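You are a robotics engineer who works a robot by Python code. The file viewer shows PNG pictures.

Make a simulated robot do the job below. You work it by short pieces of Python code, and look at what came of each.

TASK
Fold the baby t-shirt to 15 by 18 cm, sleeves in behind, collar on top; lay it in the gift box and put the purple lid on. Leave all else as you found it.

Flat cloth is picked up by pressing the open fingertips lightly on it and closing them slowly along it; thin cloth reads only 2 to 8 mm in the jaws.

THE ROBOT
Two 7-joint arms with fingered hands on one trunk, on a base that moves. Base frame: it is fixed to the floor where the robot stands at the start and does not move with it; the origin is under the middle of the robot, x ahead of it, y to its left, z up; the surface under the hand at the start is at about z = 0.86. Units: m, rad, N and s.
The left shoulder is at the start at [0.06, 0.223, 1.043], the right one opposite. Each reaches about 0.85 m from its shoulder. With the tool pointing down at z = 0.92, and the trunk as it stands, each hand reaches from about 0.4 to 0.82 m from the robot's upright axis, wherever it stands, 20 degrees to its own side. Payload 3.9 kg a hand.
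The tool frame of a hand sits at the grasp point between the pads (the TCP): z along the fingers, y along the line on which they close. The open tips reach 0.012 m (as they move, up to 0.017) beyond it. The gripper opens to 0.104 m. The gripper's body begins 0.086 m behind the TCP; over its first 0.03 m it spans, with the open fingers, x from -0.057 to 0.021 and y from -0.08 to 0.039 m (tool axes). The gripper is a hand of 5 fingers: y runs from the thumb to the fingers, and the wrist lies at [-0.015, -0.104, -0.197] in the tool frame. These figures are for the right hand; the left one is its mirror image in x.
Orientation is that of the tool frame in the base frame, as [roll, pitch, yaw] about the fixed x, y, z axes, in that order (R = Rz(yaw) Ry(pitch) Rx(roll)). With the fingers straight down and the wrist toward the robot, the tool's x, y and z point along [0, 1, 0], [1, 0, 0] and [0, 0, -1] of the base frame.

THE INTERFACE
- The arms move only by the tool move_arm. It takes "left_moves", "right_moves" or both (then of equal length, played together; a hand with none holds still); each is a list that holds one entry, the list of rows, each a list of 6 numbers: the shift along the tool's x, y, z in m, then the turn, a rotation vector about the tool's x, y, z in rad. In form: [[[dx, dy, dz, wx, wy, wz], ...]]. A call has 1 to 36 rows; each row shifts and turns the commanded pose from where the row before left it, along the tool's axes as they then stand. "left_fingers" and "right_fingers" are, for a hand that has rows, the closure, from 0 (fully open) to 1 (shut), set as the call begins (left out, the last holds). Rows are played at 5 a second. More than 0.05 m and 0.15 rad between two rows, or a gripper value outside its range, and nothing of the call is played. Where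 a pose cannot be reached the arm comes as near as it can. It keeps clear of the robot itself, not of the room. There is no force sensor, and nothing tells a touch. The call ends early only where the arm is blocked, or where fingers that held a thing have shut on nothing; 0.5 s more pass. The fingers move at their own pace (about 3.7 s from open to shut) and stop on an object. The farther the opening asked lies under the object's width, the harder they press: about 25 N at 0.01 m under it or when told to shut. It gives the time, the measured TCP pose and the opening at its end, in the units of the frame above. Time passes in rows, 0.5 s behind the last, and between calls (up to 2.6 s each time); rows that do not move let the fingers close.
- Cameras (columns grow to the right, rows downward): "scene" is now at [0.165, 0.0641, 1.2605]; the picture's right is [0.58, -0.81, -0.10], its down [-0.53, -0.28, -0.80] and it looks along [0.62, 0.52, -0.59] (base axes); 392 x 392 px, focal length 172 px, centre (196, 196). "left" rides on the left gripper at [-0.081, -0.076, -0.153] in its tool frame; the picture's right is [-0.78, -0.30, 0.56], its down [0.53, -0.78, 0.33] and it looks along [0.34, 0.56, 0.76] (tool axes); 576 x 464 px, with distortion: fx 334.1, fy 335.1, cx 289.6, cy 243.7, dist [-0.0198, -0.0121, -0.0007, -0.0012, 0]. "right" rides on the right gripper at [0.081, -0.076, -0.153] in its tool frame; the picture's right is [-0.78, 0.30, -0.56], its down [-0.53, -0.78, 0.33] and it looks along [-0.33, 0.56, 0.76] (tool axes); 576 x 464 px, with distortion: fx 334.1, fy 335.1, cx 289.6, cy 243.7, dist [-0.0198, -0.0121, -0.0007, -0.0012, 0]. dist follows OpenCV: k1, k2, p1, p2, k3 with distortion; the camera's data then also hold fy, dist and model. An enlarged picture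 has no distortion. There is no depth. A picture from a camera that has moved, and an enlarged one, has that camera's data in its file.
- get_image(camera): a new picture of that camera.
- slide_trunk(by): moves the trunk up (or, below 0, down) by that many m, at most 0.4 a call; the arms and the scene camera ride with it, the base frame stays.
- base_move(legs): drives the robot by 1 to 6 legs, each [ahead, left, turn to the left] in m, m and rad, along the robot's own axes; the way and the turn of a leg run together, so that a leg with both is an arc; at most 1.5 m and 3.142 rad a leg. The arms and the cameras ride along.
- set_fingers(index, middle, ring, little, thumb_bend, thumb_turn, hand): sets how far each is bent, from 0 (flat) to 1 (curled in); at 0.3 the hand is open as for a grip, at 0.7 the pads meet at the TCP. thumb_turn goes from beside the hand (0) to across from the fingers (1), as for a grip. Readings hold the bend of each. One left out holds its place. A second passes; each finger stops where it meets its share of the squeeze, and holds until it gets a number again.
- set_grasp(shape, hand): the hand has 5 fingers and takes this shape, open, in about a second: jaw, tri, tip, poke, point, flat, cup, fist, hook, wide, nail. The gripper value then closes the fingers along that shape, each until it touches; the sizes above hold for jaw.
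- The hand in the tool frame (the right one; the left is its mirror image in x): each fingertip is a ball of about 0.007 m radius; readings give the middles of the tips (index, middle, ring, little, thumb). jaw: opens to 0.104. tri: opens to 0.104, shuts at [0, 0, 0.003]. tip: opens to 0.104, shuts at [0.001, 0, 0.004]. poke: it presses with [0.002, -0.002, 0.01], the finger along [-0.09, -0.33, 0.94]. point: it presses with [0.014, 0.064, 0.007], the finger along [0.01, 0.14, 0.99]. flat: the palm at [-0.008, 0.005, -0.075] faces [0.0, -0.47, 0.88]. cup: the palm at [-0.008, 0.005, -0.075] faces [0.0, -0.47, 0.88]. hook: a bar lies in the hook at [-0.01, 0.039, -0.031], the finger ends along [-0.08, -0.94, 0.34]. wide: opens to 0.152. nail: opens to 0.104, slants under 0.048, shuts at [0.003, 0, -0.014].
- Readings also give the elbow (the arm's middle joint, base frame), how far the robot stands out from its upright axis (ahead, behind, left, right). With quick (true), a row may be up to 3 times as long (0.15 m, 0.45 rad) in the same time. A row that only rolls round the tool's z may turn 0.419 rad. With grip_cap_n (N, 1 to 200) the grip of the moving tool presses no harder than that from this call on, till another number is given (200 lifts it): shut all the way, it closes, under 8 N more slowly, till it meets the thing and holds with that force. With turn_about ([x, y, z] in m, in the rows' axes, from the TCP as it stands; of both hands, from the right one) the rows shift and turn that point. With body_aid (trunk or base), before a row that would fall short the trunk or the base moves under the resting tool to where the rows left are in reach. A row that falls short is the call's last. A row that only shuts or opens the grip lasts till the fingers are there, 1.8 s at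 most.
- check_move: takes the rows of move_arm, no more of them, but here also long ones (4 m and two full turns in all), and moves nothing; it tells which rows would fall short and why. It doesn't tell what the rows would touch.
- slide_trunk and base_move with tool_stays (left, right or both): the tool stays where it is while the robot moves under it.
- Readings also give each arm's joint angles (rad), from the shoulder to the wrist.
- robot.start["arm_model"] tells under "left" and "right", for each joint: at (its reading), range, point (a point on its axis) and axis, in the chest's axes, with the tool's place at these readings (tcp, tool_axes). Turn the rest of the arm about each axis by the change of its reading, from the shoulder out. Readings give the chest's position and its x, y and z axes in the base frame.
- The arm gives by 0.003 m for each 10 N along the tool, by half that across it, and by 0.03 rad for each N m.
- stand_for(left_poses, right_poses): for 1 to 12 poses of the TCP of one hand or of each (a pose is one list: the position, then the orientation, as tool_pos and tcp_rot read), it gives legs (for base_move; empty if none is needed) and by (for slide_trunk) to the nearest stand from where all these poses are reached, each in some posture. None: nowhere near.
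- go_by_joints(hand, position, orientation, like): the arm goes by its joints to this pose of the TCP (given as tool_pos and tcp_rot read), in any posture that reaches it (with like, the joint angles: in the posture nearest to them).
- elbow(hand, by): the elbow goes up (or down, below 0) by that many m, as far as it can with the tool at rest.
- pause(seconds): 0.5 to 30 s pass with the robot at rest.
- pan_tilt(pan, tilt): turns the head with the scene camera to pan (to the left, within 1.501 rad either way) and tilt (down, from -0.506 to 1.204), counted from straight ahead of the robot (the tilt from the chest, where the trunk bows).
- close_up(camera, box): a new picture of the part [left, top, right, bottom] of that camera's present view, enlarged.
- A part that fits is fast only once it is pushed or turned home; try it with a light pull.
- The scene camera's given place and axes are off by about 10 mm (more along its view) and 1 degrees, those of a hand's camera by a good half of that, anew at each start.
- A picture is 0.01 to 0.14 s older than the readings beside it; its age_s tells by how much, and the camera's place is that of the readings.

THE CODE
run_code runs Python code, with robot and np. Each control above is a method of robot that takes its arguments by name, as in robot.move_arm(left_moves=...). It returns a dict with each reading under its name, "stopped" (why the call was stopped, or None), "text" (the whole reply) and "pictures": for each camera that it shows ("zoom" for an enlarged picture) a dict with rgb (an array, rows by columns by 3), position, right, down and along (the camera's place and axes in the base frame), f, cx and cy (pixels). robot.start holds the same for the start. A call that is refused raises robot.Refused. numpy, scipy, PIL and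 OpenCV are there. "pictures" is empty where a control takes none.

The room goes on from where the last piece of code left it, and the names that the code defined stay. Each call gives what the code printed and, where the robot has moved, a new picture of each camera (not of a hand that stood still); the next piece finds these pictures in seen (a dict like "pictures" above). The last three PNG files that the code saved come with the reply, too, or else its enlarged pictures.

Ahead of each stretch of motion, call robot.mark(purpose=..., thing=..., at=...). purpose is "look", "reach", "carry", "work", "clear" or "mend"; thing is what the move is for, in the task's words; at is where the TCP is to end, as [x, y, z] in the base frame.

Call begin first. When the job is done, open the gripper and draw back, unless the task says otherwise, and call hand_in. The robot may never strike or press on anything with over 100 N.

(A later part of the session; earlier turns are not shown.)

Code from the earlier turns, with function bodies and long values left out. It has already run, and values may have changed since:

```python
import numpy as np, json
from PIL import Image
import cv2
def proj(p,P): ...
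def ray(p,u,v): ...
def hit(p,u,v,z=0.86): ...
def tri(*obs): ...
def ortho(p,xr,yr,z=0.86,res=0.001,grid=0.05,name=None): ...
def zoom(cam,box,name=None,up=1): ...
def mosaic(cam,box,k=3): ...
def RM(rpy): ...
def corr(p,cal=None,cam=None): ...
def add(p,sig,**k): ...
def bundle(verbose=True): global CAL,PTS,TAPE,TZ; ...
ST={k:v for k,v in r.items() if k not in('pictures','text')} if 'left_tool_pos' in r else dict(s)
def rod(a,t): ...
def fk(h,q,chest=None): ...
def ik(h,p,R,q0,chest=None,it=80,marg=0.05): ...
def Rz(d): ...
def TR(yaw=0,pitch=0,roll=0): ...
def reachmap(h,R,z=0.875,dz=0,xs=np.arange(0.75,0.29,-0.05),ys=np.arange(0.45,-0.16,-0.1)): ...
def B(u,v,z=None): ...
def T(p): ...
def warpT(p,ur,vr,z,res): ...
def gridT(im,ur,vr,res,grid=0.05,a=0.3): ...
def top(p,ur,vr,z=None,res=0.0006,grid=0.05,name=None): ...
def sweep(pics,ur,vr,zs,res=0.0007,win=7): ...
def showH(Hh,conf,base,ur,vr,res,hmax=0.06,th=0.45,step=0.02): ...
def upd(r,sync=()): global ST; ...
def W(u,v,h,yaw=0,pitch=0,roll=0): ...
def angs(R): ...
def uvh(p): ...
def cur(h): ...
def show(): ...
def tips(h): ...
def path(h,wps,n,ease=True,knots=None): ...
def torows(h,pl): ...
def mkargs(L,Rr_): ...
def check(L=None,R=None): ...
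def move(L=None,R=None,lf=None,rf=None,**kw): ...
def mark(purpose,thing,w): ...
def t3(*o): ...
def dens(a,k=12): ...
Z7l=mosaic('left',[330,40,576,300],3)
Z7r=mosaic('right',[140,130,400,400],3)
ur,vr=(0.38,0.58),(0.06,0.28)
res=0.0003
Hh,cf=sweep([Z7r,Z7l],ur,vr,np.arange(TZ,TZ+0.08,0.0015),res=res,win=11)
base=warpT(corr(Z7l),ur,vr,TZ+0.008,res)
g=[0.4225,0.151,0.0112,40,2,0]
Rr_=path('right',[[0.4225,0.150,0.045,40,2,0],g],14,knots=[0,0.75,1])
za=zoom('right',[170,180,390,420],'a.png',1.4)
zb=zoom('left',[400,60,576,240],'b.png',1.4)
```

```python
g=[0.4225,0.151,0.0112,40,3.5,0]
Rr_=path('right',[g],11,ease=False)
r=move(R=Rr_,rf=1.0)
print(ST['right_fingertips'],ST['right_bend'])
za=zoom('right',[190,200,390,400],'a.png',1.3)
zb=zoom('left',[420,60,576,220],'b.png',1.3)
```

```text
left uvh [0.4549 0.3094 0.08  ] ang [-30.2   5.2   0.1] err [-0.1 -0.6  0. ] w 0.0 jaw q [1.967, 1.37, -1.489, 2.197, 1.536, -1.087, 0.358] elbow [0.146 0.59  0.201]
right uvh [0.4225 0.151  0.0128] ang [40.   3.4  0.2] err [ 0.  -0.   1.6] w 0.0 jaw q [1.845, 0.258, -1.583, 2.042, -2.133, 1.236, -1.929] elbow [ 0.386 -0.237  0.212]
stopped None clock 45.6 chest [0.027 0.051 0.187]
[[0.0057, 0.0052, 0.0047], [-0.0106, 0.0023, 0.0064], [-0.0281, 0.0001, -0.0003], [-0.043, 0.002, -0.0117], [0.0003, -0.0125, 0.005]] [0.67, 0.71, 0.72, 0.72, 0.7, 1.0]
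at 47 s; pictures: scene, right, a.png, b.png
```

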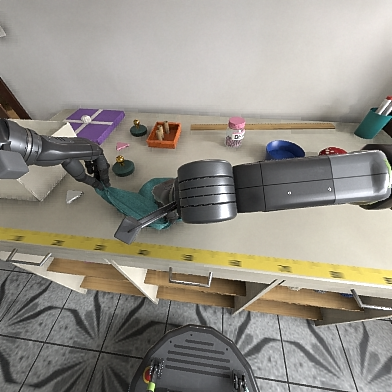

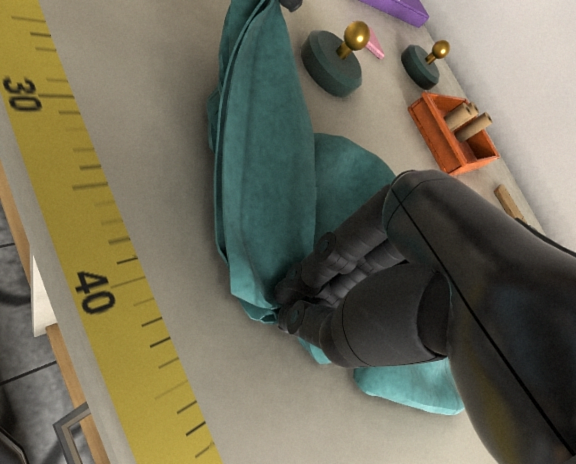

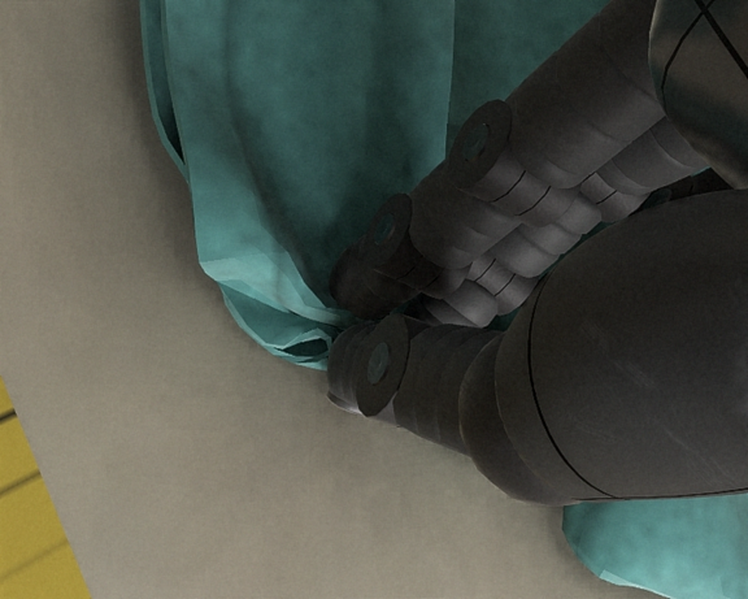

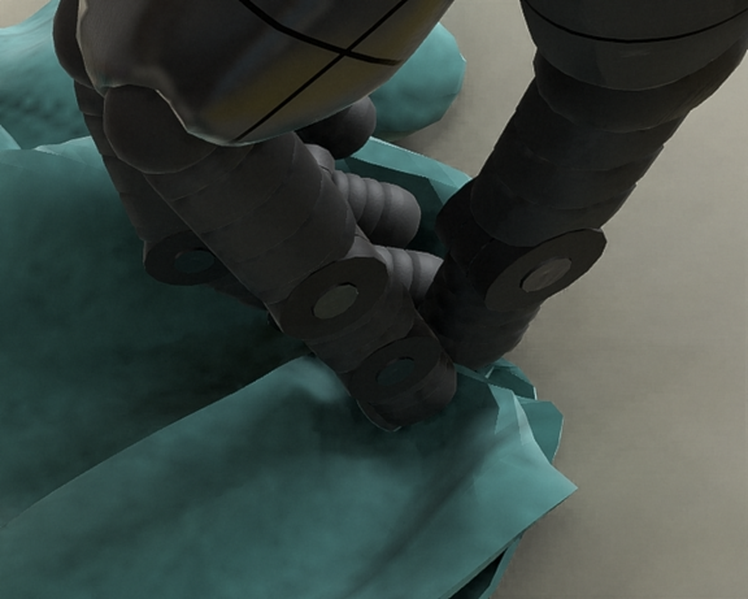

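```python
Rr_=path('right',[[0.43,0.145,0.07,38,5,0]],7)
mark('work','baby t-shirt (lift by both hem corners)',Rr_[-1])
r=move(R=Rr_)
print(ST['right_fingertips'],ST['right_bend'])
za=zoom('right',[190,200,390,400],'a.png',1.3)
zb=zoom('left',[380,0,576,220],'b.png',1.3)
```

```text
left uvh [0.455  0.3094 0.08  ] ang [-30.2   5.1   0.1] err [ 0.  -0.6  0. ] w 0.0 jaw q [1.967, 1.37, -1.489, 2.197, 1.538, -1.087, 0.358] elbow [0.146 0.59  0.201]
right uvh [0.4298 0.1442 0.0703] ang [38.  5.  0.] err [-0.2 -0.8  0.3] w 0.0 jaw q [1.943, 0.281, -1.492, 2.03, -2.018, 1.29, -1.953] elbow [ 0.381 -0.244  0.244]
stopped None clock 49.2 chest [0.028 0.051 0.187]
[[0.0062, 0.0028, 0.0037], [-0.0121, -0.0024, 0.0025], [-0.0281, 0.0001, -0.0003], [-0.043, 0.002, -0.0117], [-0.0008, -0.0054, 0.0027]] [0.69, 0.72, 0.72, 0.72, 0.7, 1.0]
at 50 s; pictures: scene, right, a.png, b.png
```

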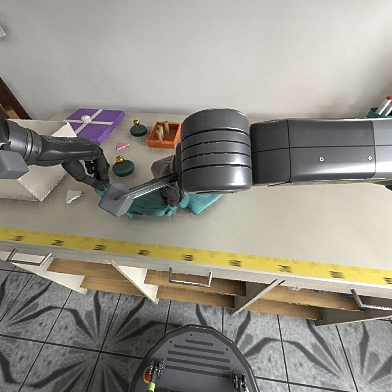

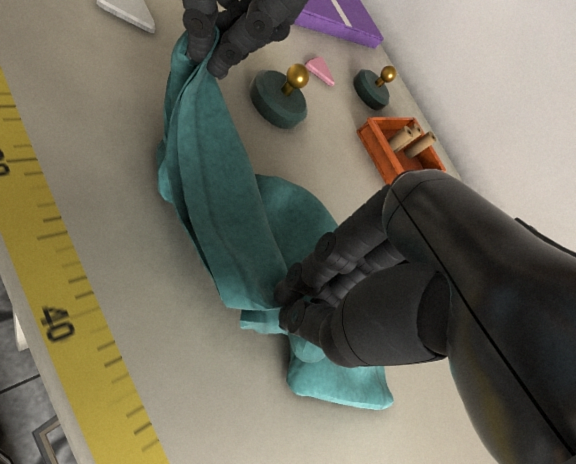

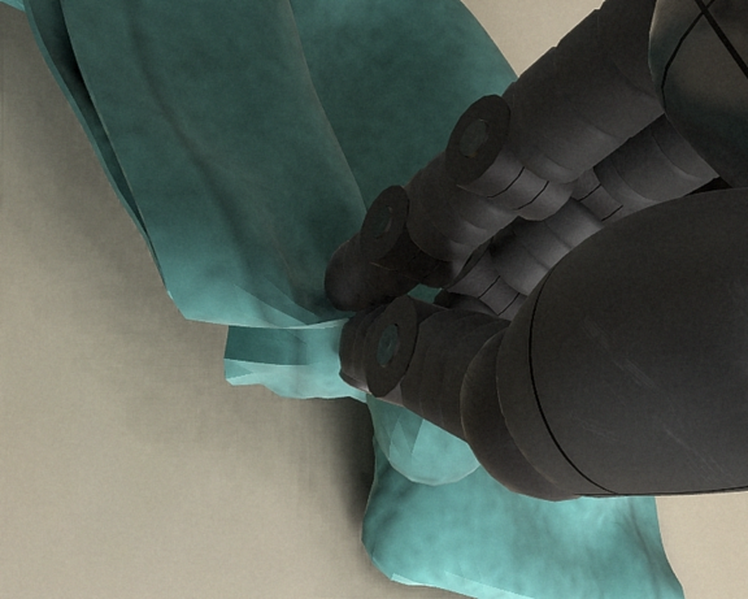

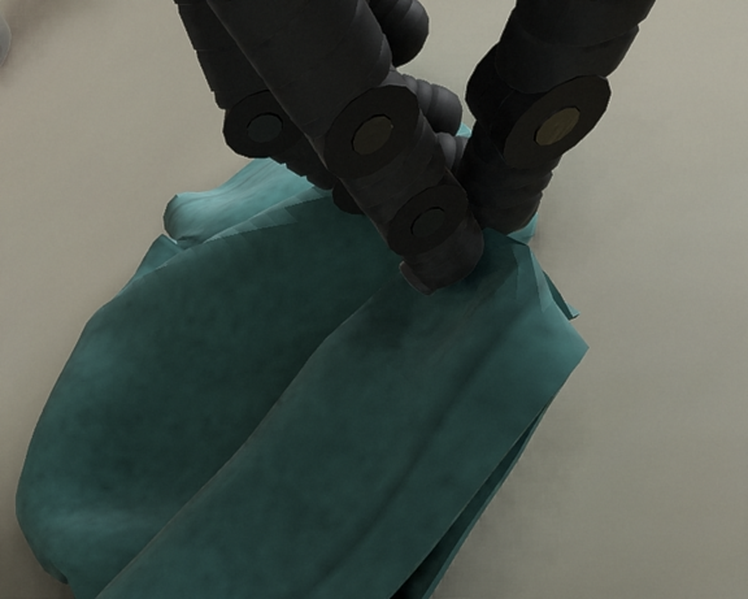

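```python
n=20
kn=[0,0.3,0.65,1]
L=path('left',[[0.48,0.30,0.13,-30,8,0],[0.52,0.25,0.23,-30,18,0],[0.56,0.185,0.335,-30,28,0]],n,knots=kn)
Rr_=path('right',[[0.47,0.132,0.13,36,8,0],[0.52,0.082,0.23,33,18,0],[0.56,0.017,0.335,30,28,0]],n,knots=kn)
print(np.linalg.norm(L[:,:3]-Rr_[:,:3],axis=1).round(3))
c=check(L,Rr_)
if 'every row is in reach' in c['text']:
    mark('work','baby t-shirt (lift by both hem corners)',Rr_[-1])
    r=move(L,Rr_)
    print(ST['right_fingertips'],ST['right_bend'])
    zc=zoom('scene',[100,20,300,220],'c.png',2.4)
```

```text
[0.167 0.167 0.167 0.167 0.167 0.168 0.168 0.169 0.169 0.168 0.168 0.168
 0.168 0.168 0.168 0.168 0.168 0.168 0.168 0.168]
every row is in reach
left fingertips at the last pose, as now bent (base frame): [[0.514, 0.288, 1.194], [0.515, 0.304, 1.193], [0.519, 0.321, 1.196], [0.519, 0.336, 1.209], [0.506, 0.298, 1.191]]
right fingertips at the last pose, as now bent (base frame): [[0.543, 0.14, 1.195], [0.552, 0.122, 1.194], [0.563, 0.111, 1.197], [0.57, 0.097, 1.209], [0.542, 0.128, 1.192]]
left uvh [0.5599 0.1834 0.3347] ang [-30.   27.9   0.2] err [-0.1 -1.6 -0.3] w 0.0 jaw q [2.269, 0.838, -1.342, 1.724, 1.518, -1.089, 0.52] elbow [0.264 0.503 0.303]
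right uvh [0.5599 0.0156 0.3351] ang [29.9 28.   0.1] err [-0.1 -1.4  0.1] w 0.0 jaw q [2.189, 0.586, -1.23, 1.696, -1.833, 1.197, -2.41] elbow [ 0.32  -0.339  0.31 ]
stopped None clock 54.3 chest [0.028 0.05  0.188]
[[0.0062, 0.0028, 0.0037], [-0.0133, -0.0029, 0.0025], [-0.0281, 0.0001, -0.0003], [-0.043, 0.002, -0.0117], [-0.0008, -0.0054, 0.0027]] [0.7, 0.72, 0.72, 0.72, 0.7, 1.0]
at 55 s; pictures: scene, right, left, c.png
```

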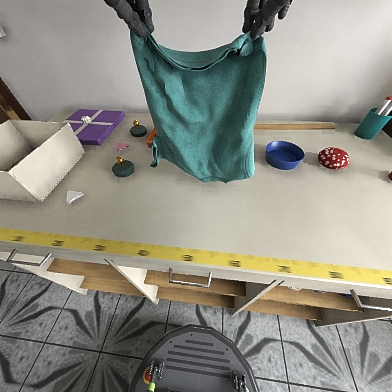

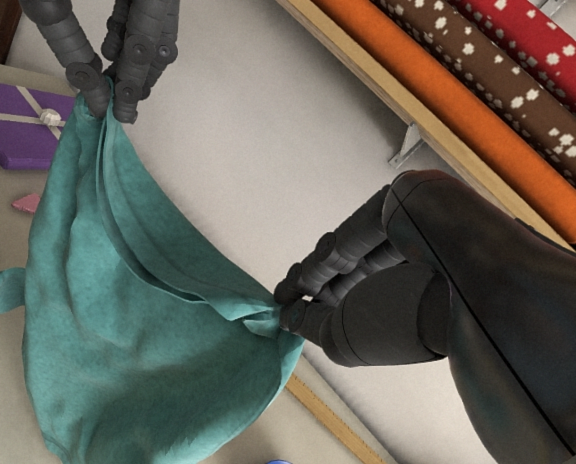

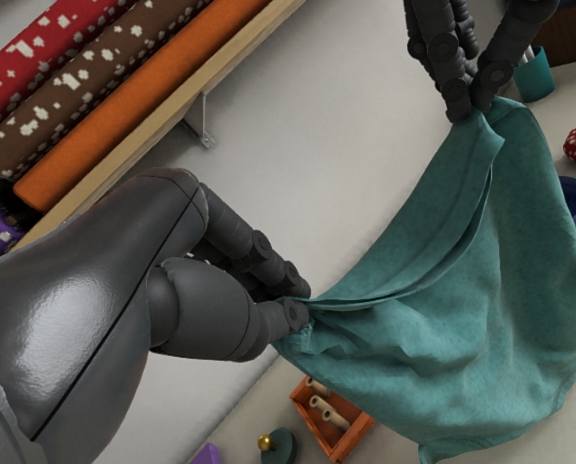

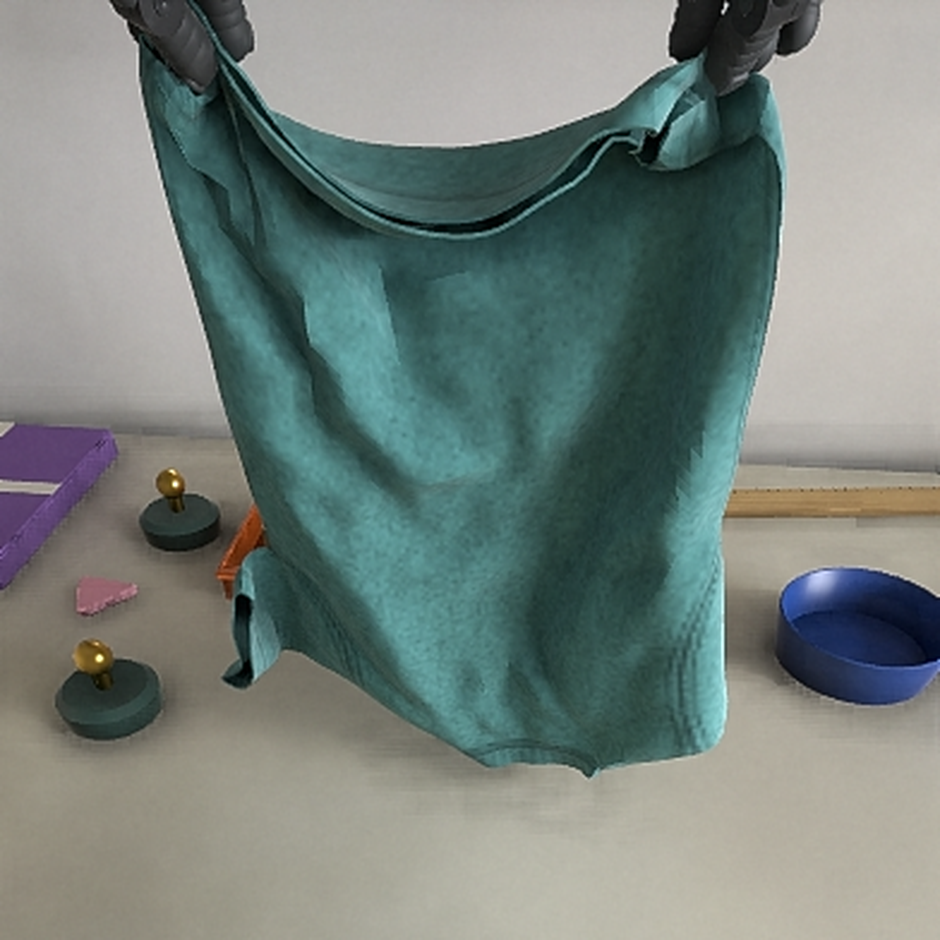

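```python
za=zoom('scene',[182,140,248,206],'a.png',2.4)
Z8s=mosaic('scene',[120,20,280,200],6);Image.fromarray(Z8s['rgb']).save('b.png')
Z8l=mosaic('left',[380,280,576,464],4);Image.fromarray(Z8l['rgb']).save('c.png')
Z8r=mosaic('right',[0,240,300,464],3)
```

```text
at 58 s; pictures: a.png, b.png, c.png
```

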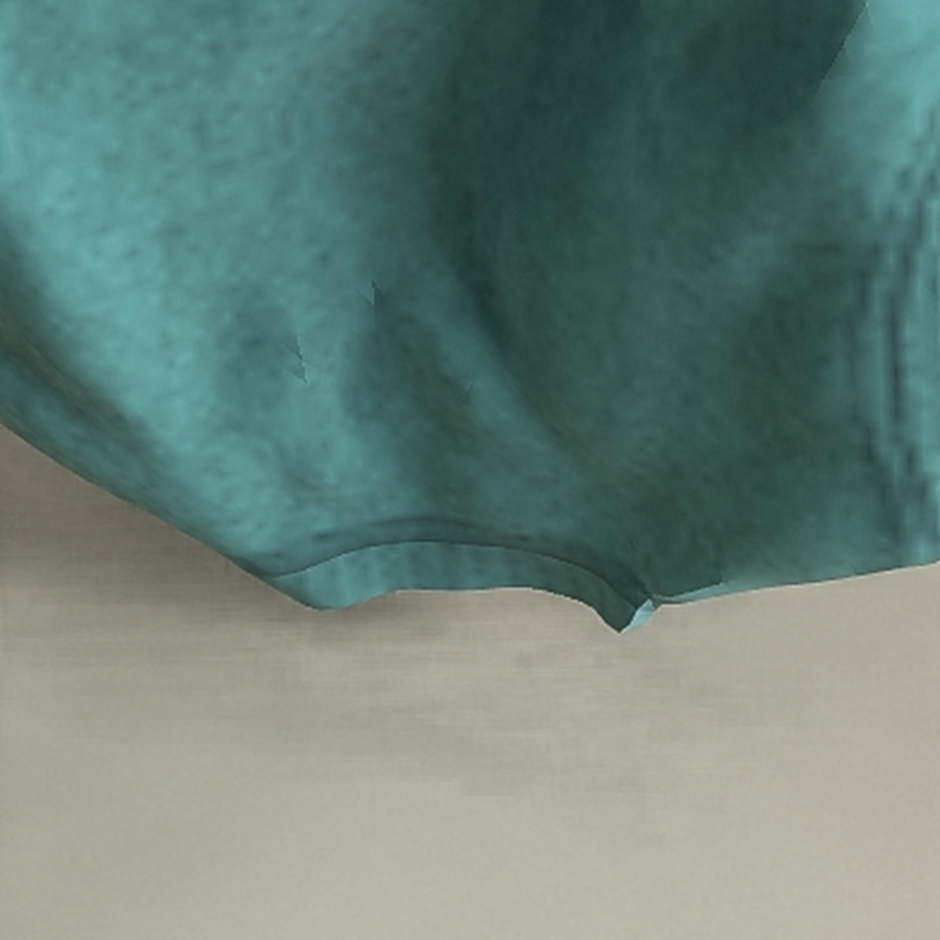

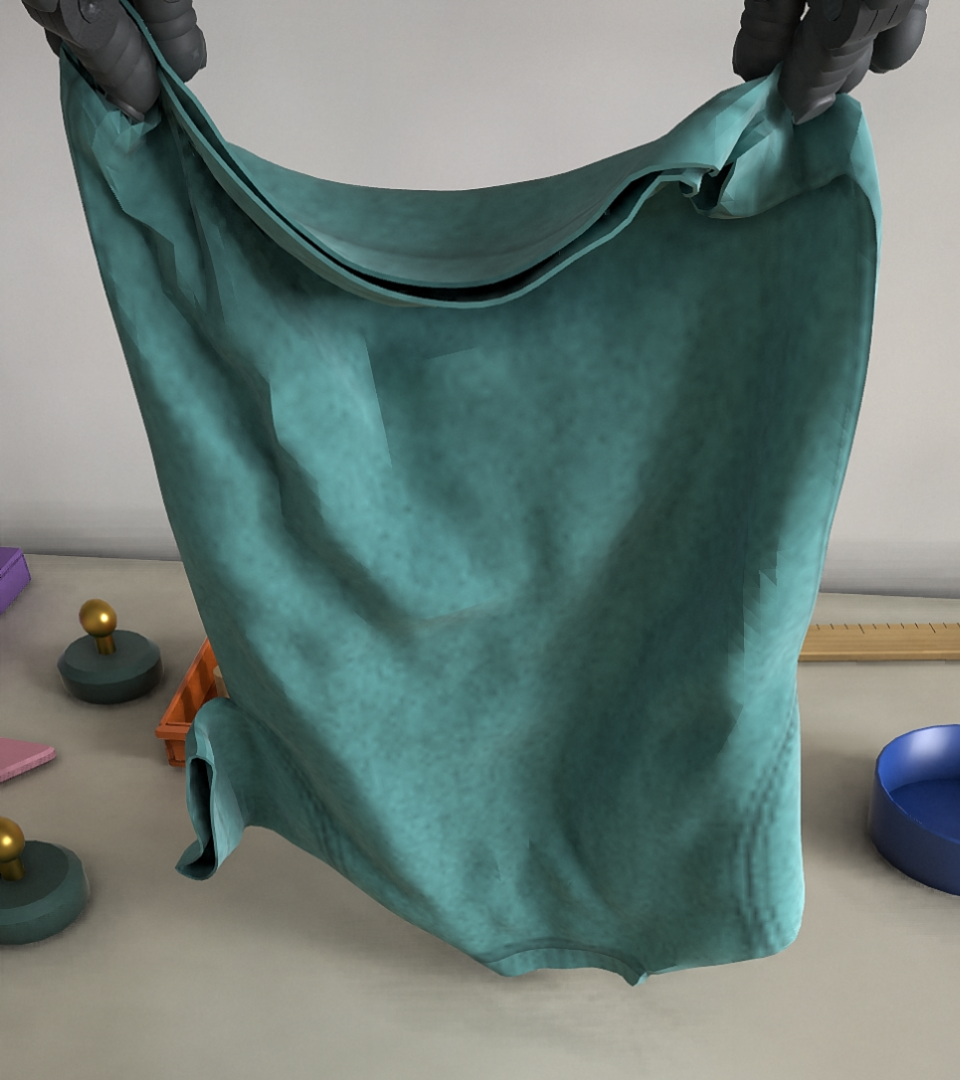

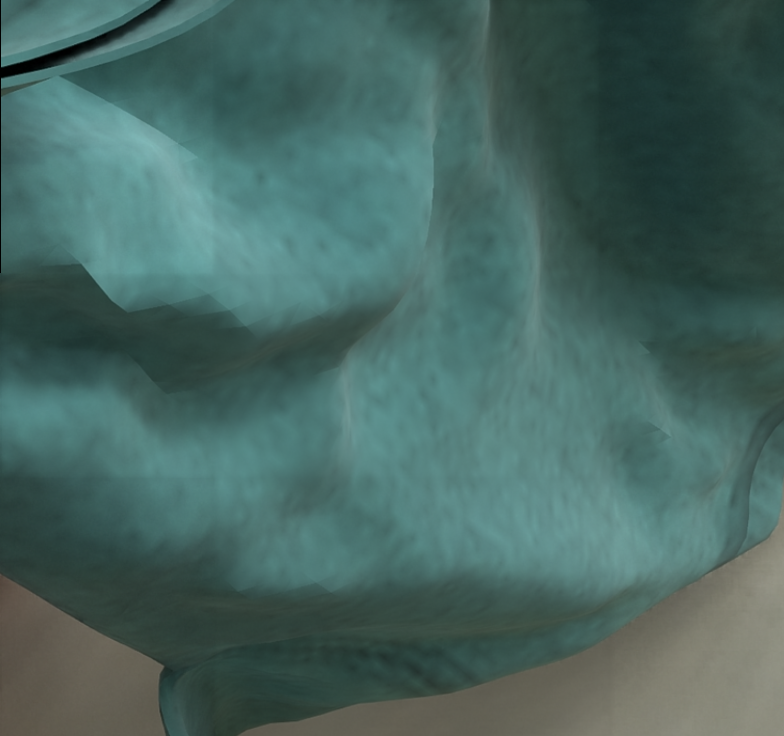

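```python
za=zoom('left',[480,360,576,437],'a.png',1.5)
Image.fromarray(Z8r['rgb']).save('b.png')
zc=zoom('scene',[196,160,240,204],'c.png',2.4)
print(t3((Z8s,487,964),(Z8l,735,558)))
print(t3((Z8s,510,975),(Z8l,770,538)))
print(t3((Z8s,232,702),(Z8l,165,665)))
```

```text
(array([0.5564, 0.0878, 0.0157]), [0.0004, 0.0004])
(array([0.5558, 0.077 , 0.0097]), [0.0011, 0.0011])
(array([0.577 , 0.1973, 0.1352]), [0.0, 0.0])
at 58 s; pictures: a.png, b.png, c.png
```

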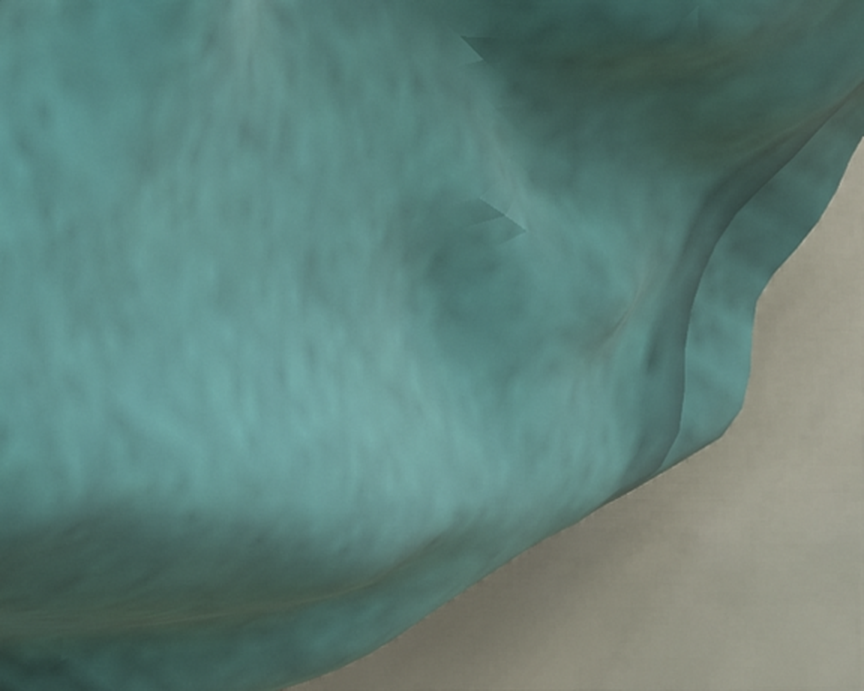

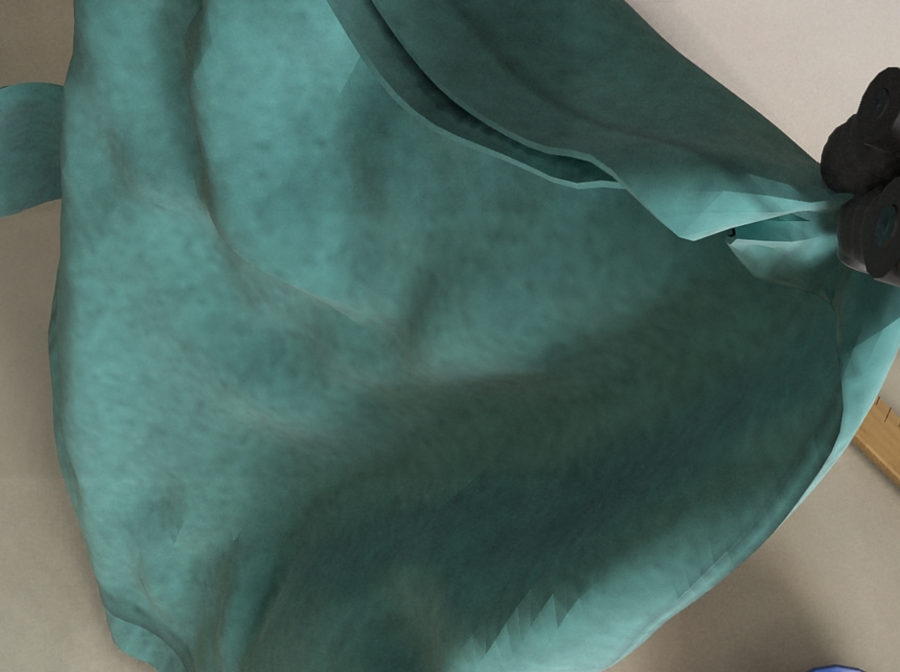

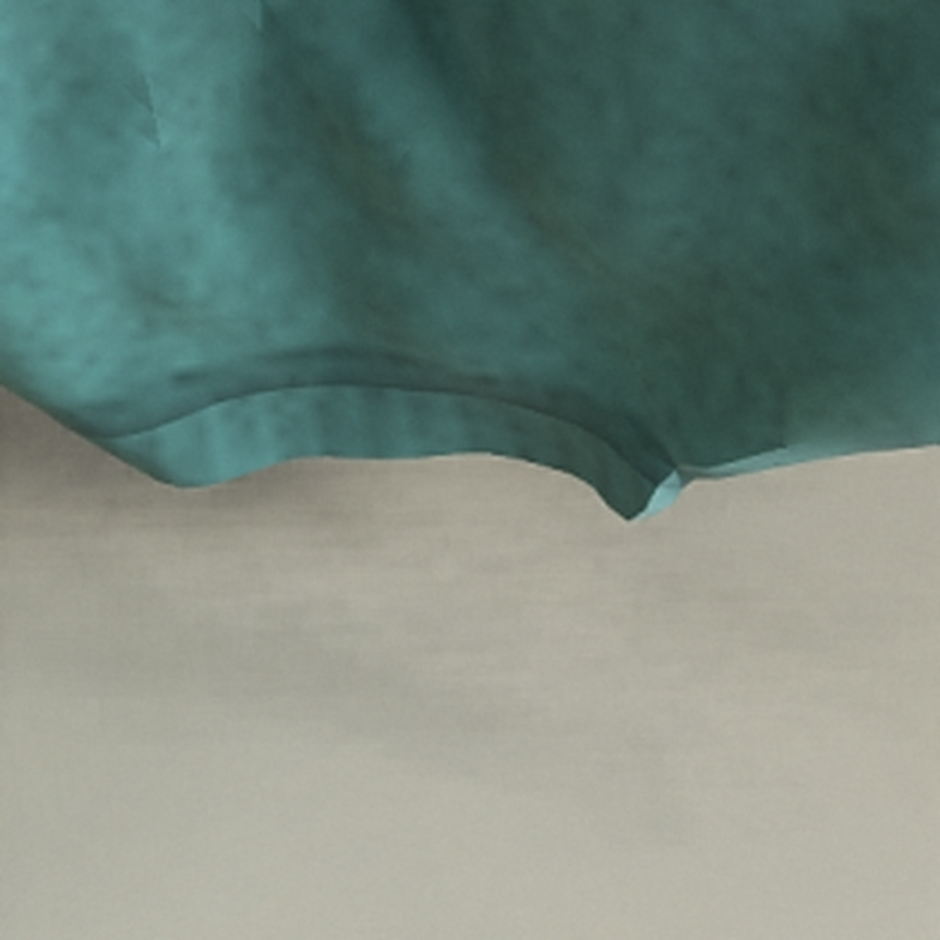

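```python
def pair(n,c0,c1,a0,a1,d0,d1,angL,angR,ease=True):
    t=np.arange(1,n+1)/n
    if ease:t=0.35*t+0.65*(0.5-0.5*np.cos(np.pi*t))
    c=np.array(c0)+np.outer(t,np.array(c1)-c0);a=np.radians(a0+t*(a1-a0));d=(d0+t*(d1-d0))/2
    off=np.stack([d*np.cos(a),d*np.sin(a),0*a],1)
    l0,r0=cur('left')[3:],cur('right')[3:]
    return np.hstack([c+off,l0+np.outer(t,np.array(angL)-l0)]),np.hstack([c-off,r0+np.outer(t,np.array(angR)-r0)])
L,Rr_=pair(16,[0.56,0.101,0.335],[0.495,0.16,0.35],90,0,0.168,0.175,[-72,25,0],[-5,15,0])
c=check(L,Rr_)
# the lay-down that follows
L2=np.array([[0.5825,0.16-0.33*t,0.35-0.33*t,-72-10*t,25-25*t,0] for t in np.linspace(0,1,15)[1:]])
R2=np.array([[0.4075,0.16-0.33*t,0.35-0.33*t,-5-35*t,15-15*t,0] for t in np.linspace(0,1,15)[1:]])
c=check(np.vstack([L,L2]),np.vstack([Rr_,R2]))
```

```text
every row is in reach
left fingertips at the last pose, as now bent (base frame): [[0.535, 0.267, 1.209], [0.547, 0.279, 1.208], [0.561, 0.289, 1.211], [0.572, 0.299, 1.224], [0.536, 0.28, 1.206]]
right fingertips at the last pose, as now bent (base frame): [[0.369, 0.247, 1.21], [0.365, 0.228, 1.209], [0.369, 0.212, 1.213], [0.37, 0.197, 1.225], [0.361, 0.238, 1.208]]
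every row is in reach
left fingertips at the last pose, as now bent (base frame): [[0.601, -0.052, 0.876], [0.615, -0.043, 0.877], [0.631, -0.037, 0.88], [0.646, -0.034, 0.893], [0.604, -0.04, 0.878]]
right fingertips at the last pose, as now bent (base frame): [[0.44, -0.078, 0.878], [0.426, -0.092, 0.879], [0.421, -0.107, 0.882], [0.416, -0.121, 0.894], [0.429, -0.081, 0.879]]
at 58 s; pictures: scene
```

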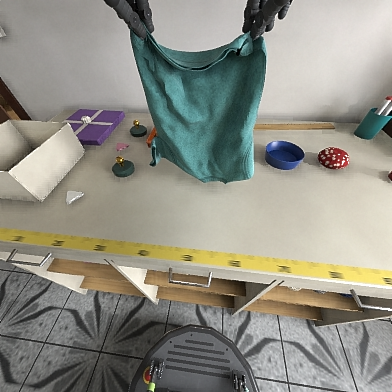

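```python
L,Rr_=pair(17,[0.56,0.101,0.335],[0.495,0.17,0.345],90,0,0.168,0.173,[-72,25,0],[-5,15,0])
t=np.linspace(0,1,18)[1:];L[:,2]+=0.009*t;Rr_[:,2]-=0.009*t
c=check(L,Rr_)
if 'every row is in reach' in c['text']:
    mark('carry','baby t-shirt (turn it to lay it out along the table)',Rr_[-1])
    r=move(L,Rr_)
    print(ST['right_fingertips'],ST['right_bend'])
    zc=zoom('scene',[70,20,290,240],'c.png',2.4)
```

```text
every row is in reach
left fingertips at the last pose, as now bent (base frame): [[0.532, 0.277, 1.213], [0.544, 0.288, 1.212], [0.558, 0.298, 1.215], [0.569, 0.309, 1.228], [0.533, 0.29, 1.21]]
right fingertips at the last pose, as now bent (base frame): [[0.368, 0.257, 1.195], [0.364, 0.238, 1.195], [0.368, 0.222, 1.198], [0.369, 0.207, 1.21], [0.36, 0.248, 1.194]]
left uvh [0.5823 0.1685 0.3531] ang [-71.9  24.8  -0.1] err [ 0.8 -1.5 -0.9] w 0.0 jaw q [2.11, 0.555, -1.094, 1.012, 2.15, -1.405, -0.55] elbow [0.33  0.431 0.291]
right uvh [0.4091 0.1693 0.3356] ang [-4.6 15.  -0.1] err [ 0.6 -0.7 -0.4] w 0.0 jaw q [2.669, -0.065, -1.433, 1.431, -1.583, 1.777, -1.595] elbow [ 0.261 -0.132  0.442]
stopped None clock 61.9 chest [0.028 0.051 0.187]
[[0.0083, 0.0048, 0.0052], [-0.0118, -0.0034, 0.0024], [-0.0281, 0.0001, -0.0003], [-0.043, 0.002, -0.0117], [-0.0012, -0.0006, 0.002]] [0.68, 0.73, 0.72, 0.72, 0.7, 1.0]
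at 63 s; pictures: scene, right, left, c.png
```

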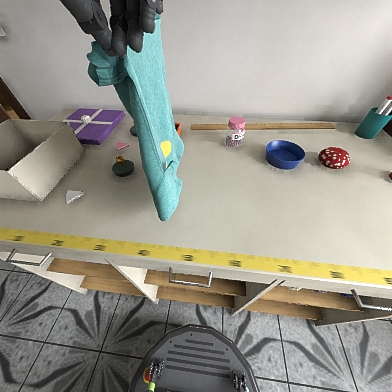

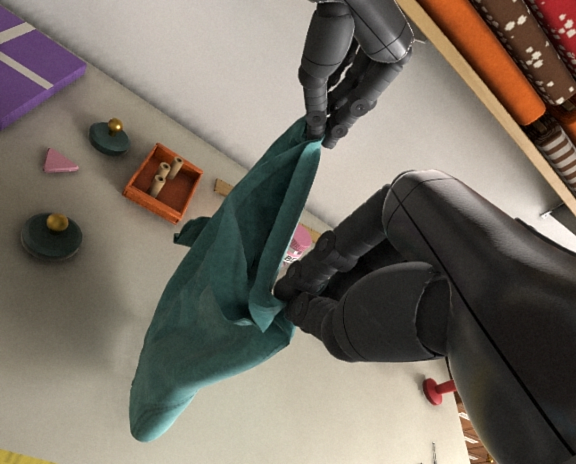

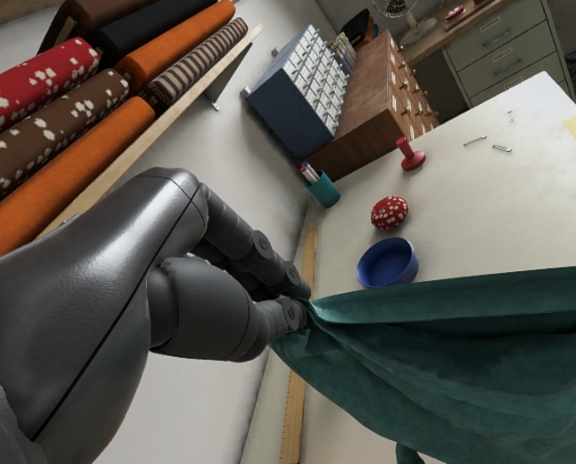

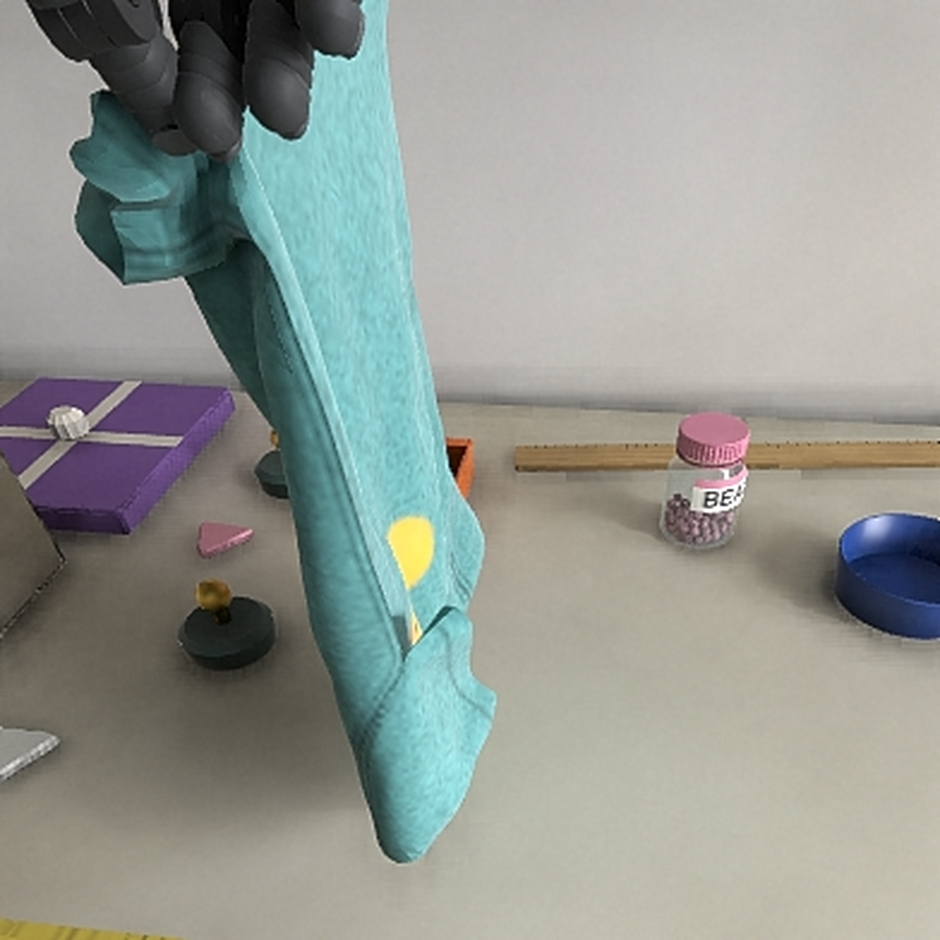

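```python
Z9s=mosaic('scene',[120,110,210,230],6);Image.fromarray(Z9s['rgb']).resize((810,1080),Image.LANCZOS).save('a.png')
Z9r=mosaic('right',[100,180,320,464],3);Image.fromarray(Z9r['rgb']).save('b.png')
za=zoom('right',[220,250,340,360],'c.png',1.4)
```

```text
at 63 s; pictures: a.png, b.png, c.png
```

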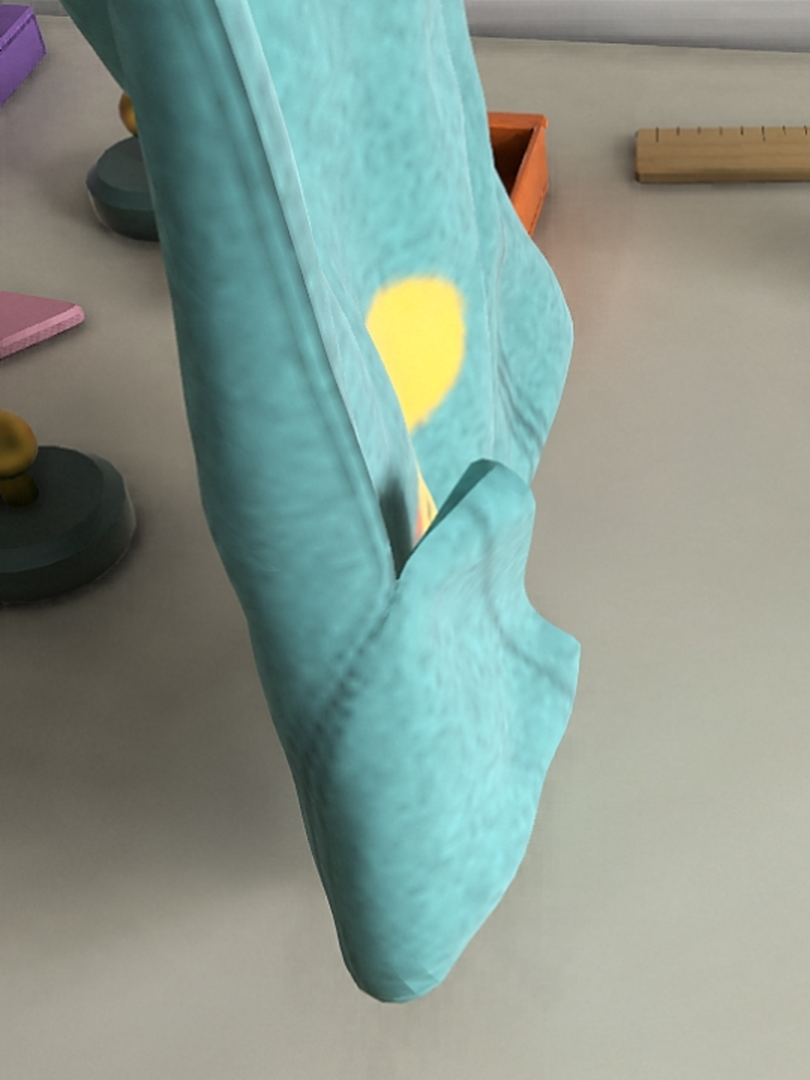

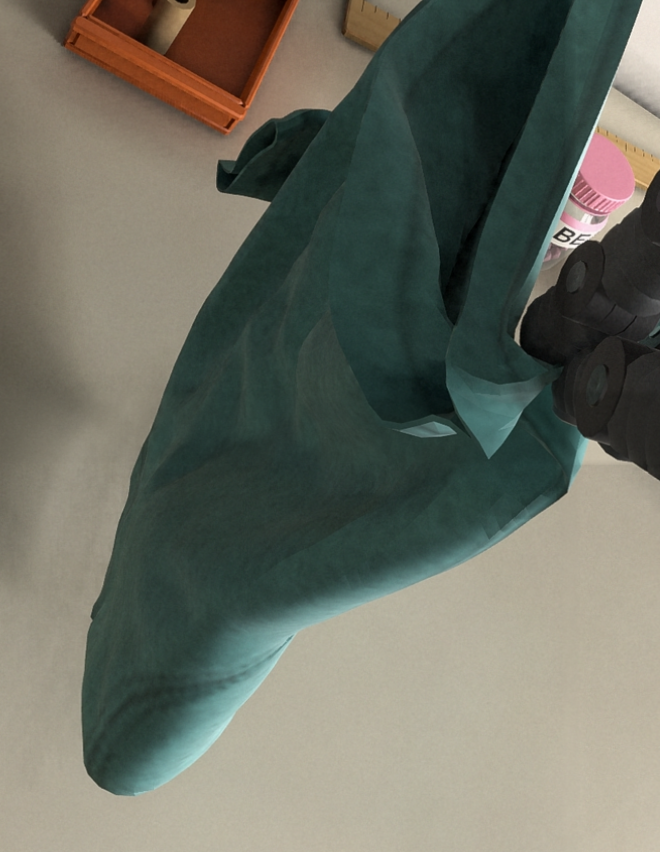

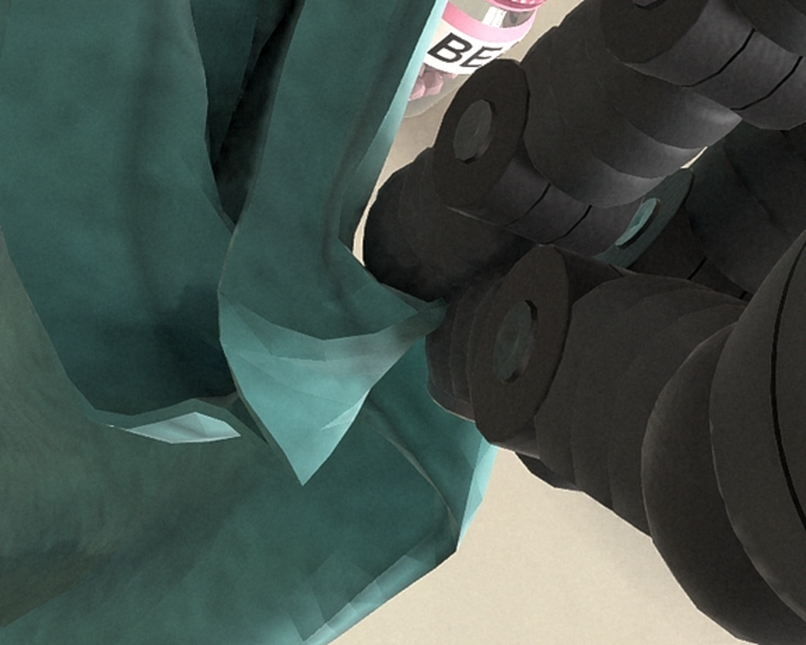

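```python
print('shoulder',t3((Z9s,395/1.5,1001/1.5),(Z9r,118,792)))
print('far cuff',uvh(hit(corr(Z9r),218,190,TZ+0.09)))
cs=corr(Z9s)
for nm,(a,b) in dict(cuffLow=(579,645),cuffUp=(490,460),armpit=(398,580)).items():
    print(nm,[uvh(hit(cs,a/1.5,b/1.5,TZ+h_)).round(3).tolist() for h_ in (0.04,0.06,0.08,0.10,0.12,0.14)])
```

```text
shoulder (array([0.3845, 0.1495, 0.0597]), [0.0004, 0.0004])
far cuff [0.60958222 0.20592507 0.09      ]
cuffLow [[0.522, 0.13, 0.04], [0.502, 0.126, 0.06], [0.482, 0.122, 0.08], [0.463, 0.117, 0.1], [0.443, 0.113, 0.12], [0.424, 0.109, 0.14]]
cuffUp [[0.604, 0.173, 0.04], [0.579, 0.166, 0.06], [0.554, 0.159, 0.08], [0.53, 0.152, 0.1], [0.505, 0.146, 0.12], [0.48, 0.139, 0.14]]
armpit [[0.543, 0.19, 0.04], [0.522, 0.182, 0.06], [0.501, 0.174, 0.08], [0.48, 0.166, 0.1], [0.459, 0.158, 0.12], [0.439, 0.15, 0.14]]
at 63 s; pictures: none, as the robot has not moved
```

```python
n=22;kn=[0,0.12,0.45,0.75,1]
L=path('left',[[0.585,0.140,0.328,-72,24,0],[0.583,0.025,0.232,-75,17,0],[0.575,-0.075,0.13,-78,8,0],[0.568,-0.150,0.035,-80,0,0]],n,knots=kn)
Rr_=path('right',[[0.413,0.142,0.312,-7,14,0],[0.411,0.030,0.220,-18,10,0],[0.403,-0.066,0.124,-30,5,0],[0.396,-0.138,0.035,-40,0,0]],n,knots=kn)
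print(np.linalg.norm(L[:,:3]-Rr_[:,:3],axis=1).round(3))
c=check(L,Rr_)
if 'every row is in reach' in c['text']:
    mark('carry','baby t-shirt (lay it face down on the table)',Rr_[-1])
    r=move(L,Rr_)
    print(ST['right_fingertips'],ST['right_bend'])
    zc=zoom('scene',[120,110,340,280],'c.png',2.4)
```

```text
[0.174 0.173 0.173 0.173 0.173 0.173 0.173 0.173 0.173 0.172 0.172 0.172
 0.172 0.172 0.172 0.172 0.172 0.172 0.172 0.172 0.172 0.172]
every row is in reach
left fingertips at the last pose, as now bent (base frame): [[0.583, -0.036, 0.892], [0.597, -0.028, 0.891], [0.612, -0.02, 0.895], [0.627, -0.017, 0.908], [0.586, -0.025, 0.893]]
right fingertips at the last pose, as now bent (base frame): [[0.425, -0.049, 0.892], [0.408, -0.062, 0.895], [0.404, -0.078, 0.897], [0.398, -0.093, 0.909], [0.415, -0.054, 0.895]]
left uvh [ 0.5687 -0.1519  0.0336] ang [-79.8  -0.2  -0.1] err [ 0.7 -1.9 -1.4] w 0.0 jaw q [1.824, -0.175, -1.51, 0.826, 1.861, -1.065, -0.454] elbow [0.383 0.197 0.207]
right uvh [ 0.3973 -0.1391  0.0344] ang [-39.7   0.    0.1] err [ 1.3 -1.1 -0.6] w 0.0 jaw q [2.332, 0.712, -1.957, 2.421, -1.747, 1.702, -0.826] elbow [ 0.288 -0.373  0.319]
stopped None clock 68.9 chest [0.028 0.048 0.188]
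[[0.0083, 0.0048, 0.0052], [-0.0118, -0.0043, 0.0033], [-0.0281, 0.0001, -0.0003], [-0.043, 0.002, -0.0117], [-0.0006, 0.0005, 0.0017]] [0.67, 0.73, 0.72, 0.72, 0.7, 1.0]
at 69 s; pictures: scene, right, left, c.png
```

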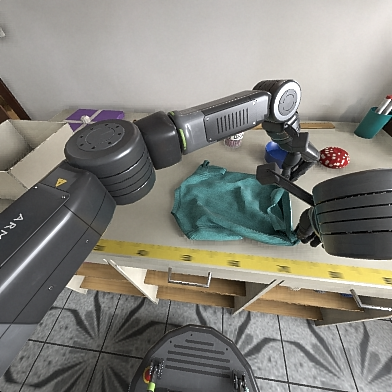

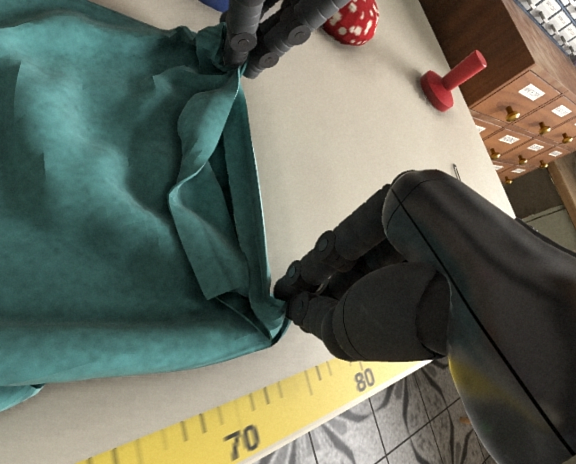

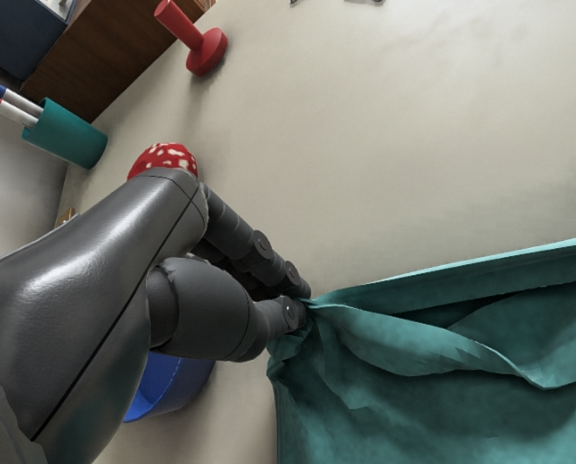

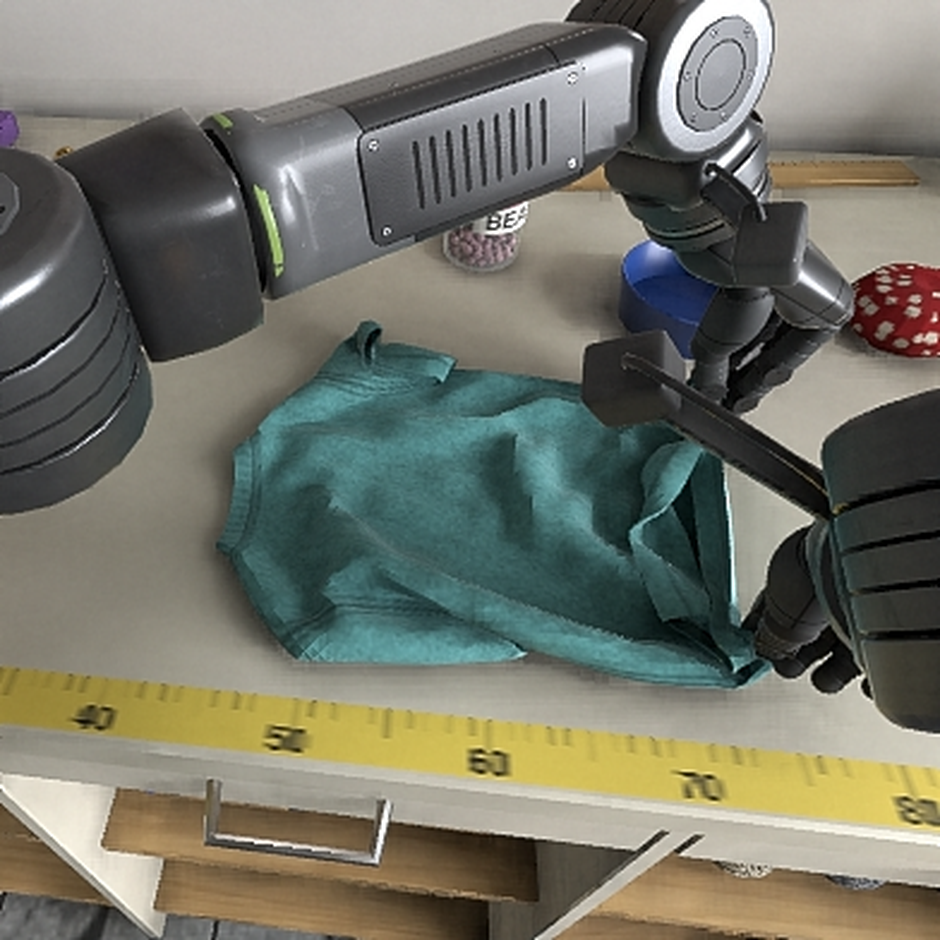

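```python
Zas=mosaic('scene',[160,145,320,260],6);Zar=mosaic('right',[0,0,340,420],3);Zal=mosaic('left',[240,220,576,464],3)
top(Zas,(0.32,0.68),(-0.2,0.22),res=0.0004,name='a.png',z=TZ+0.008)
top(Zar,(0.32,0.68),(-0.2,0.1),res=0.0004,name='b.png',z=TZ+0.012)
Image.fromarray(Zal['rgb']).save('c.png')
```

```text
at 69 s; pictures: a.png, b.png, c.png
```

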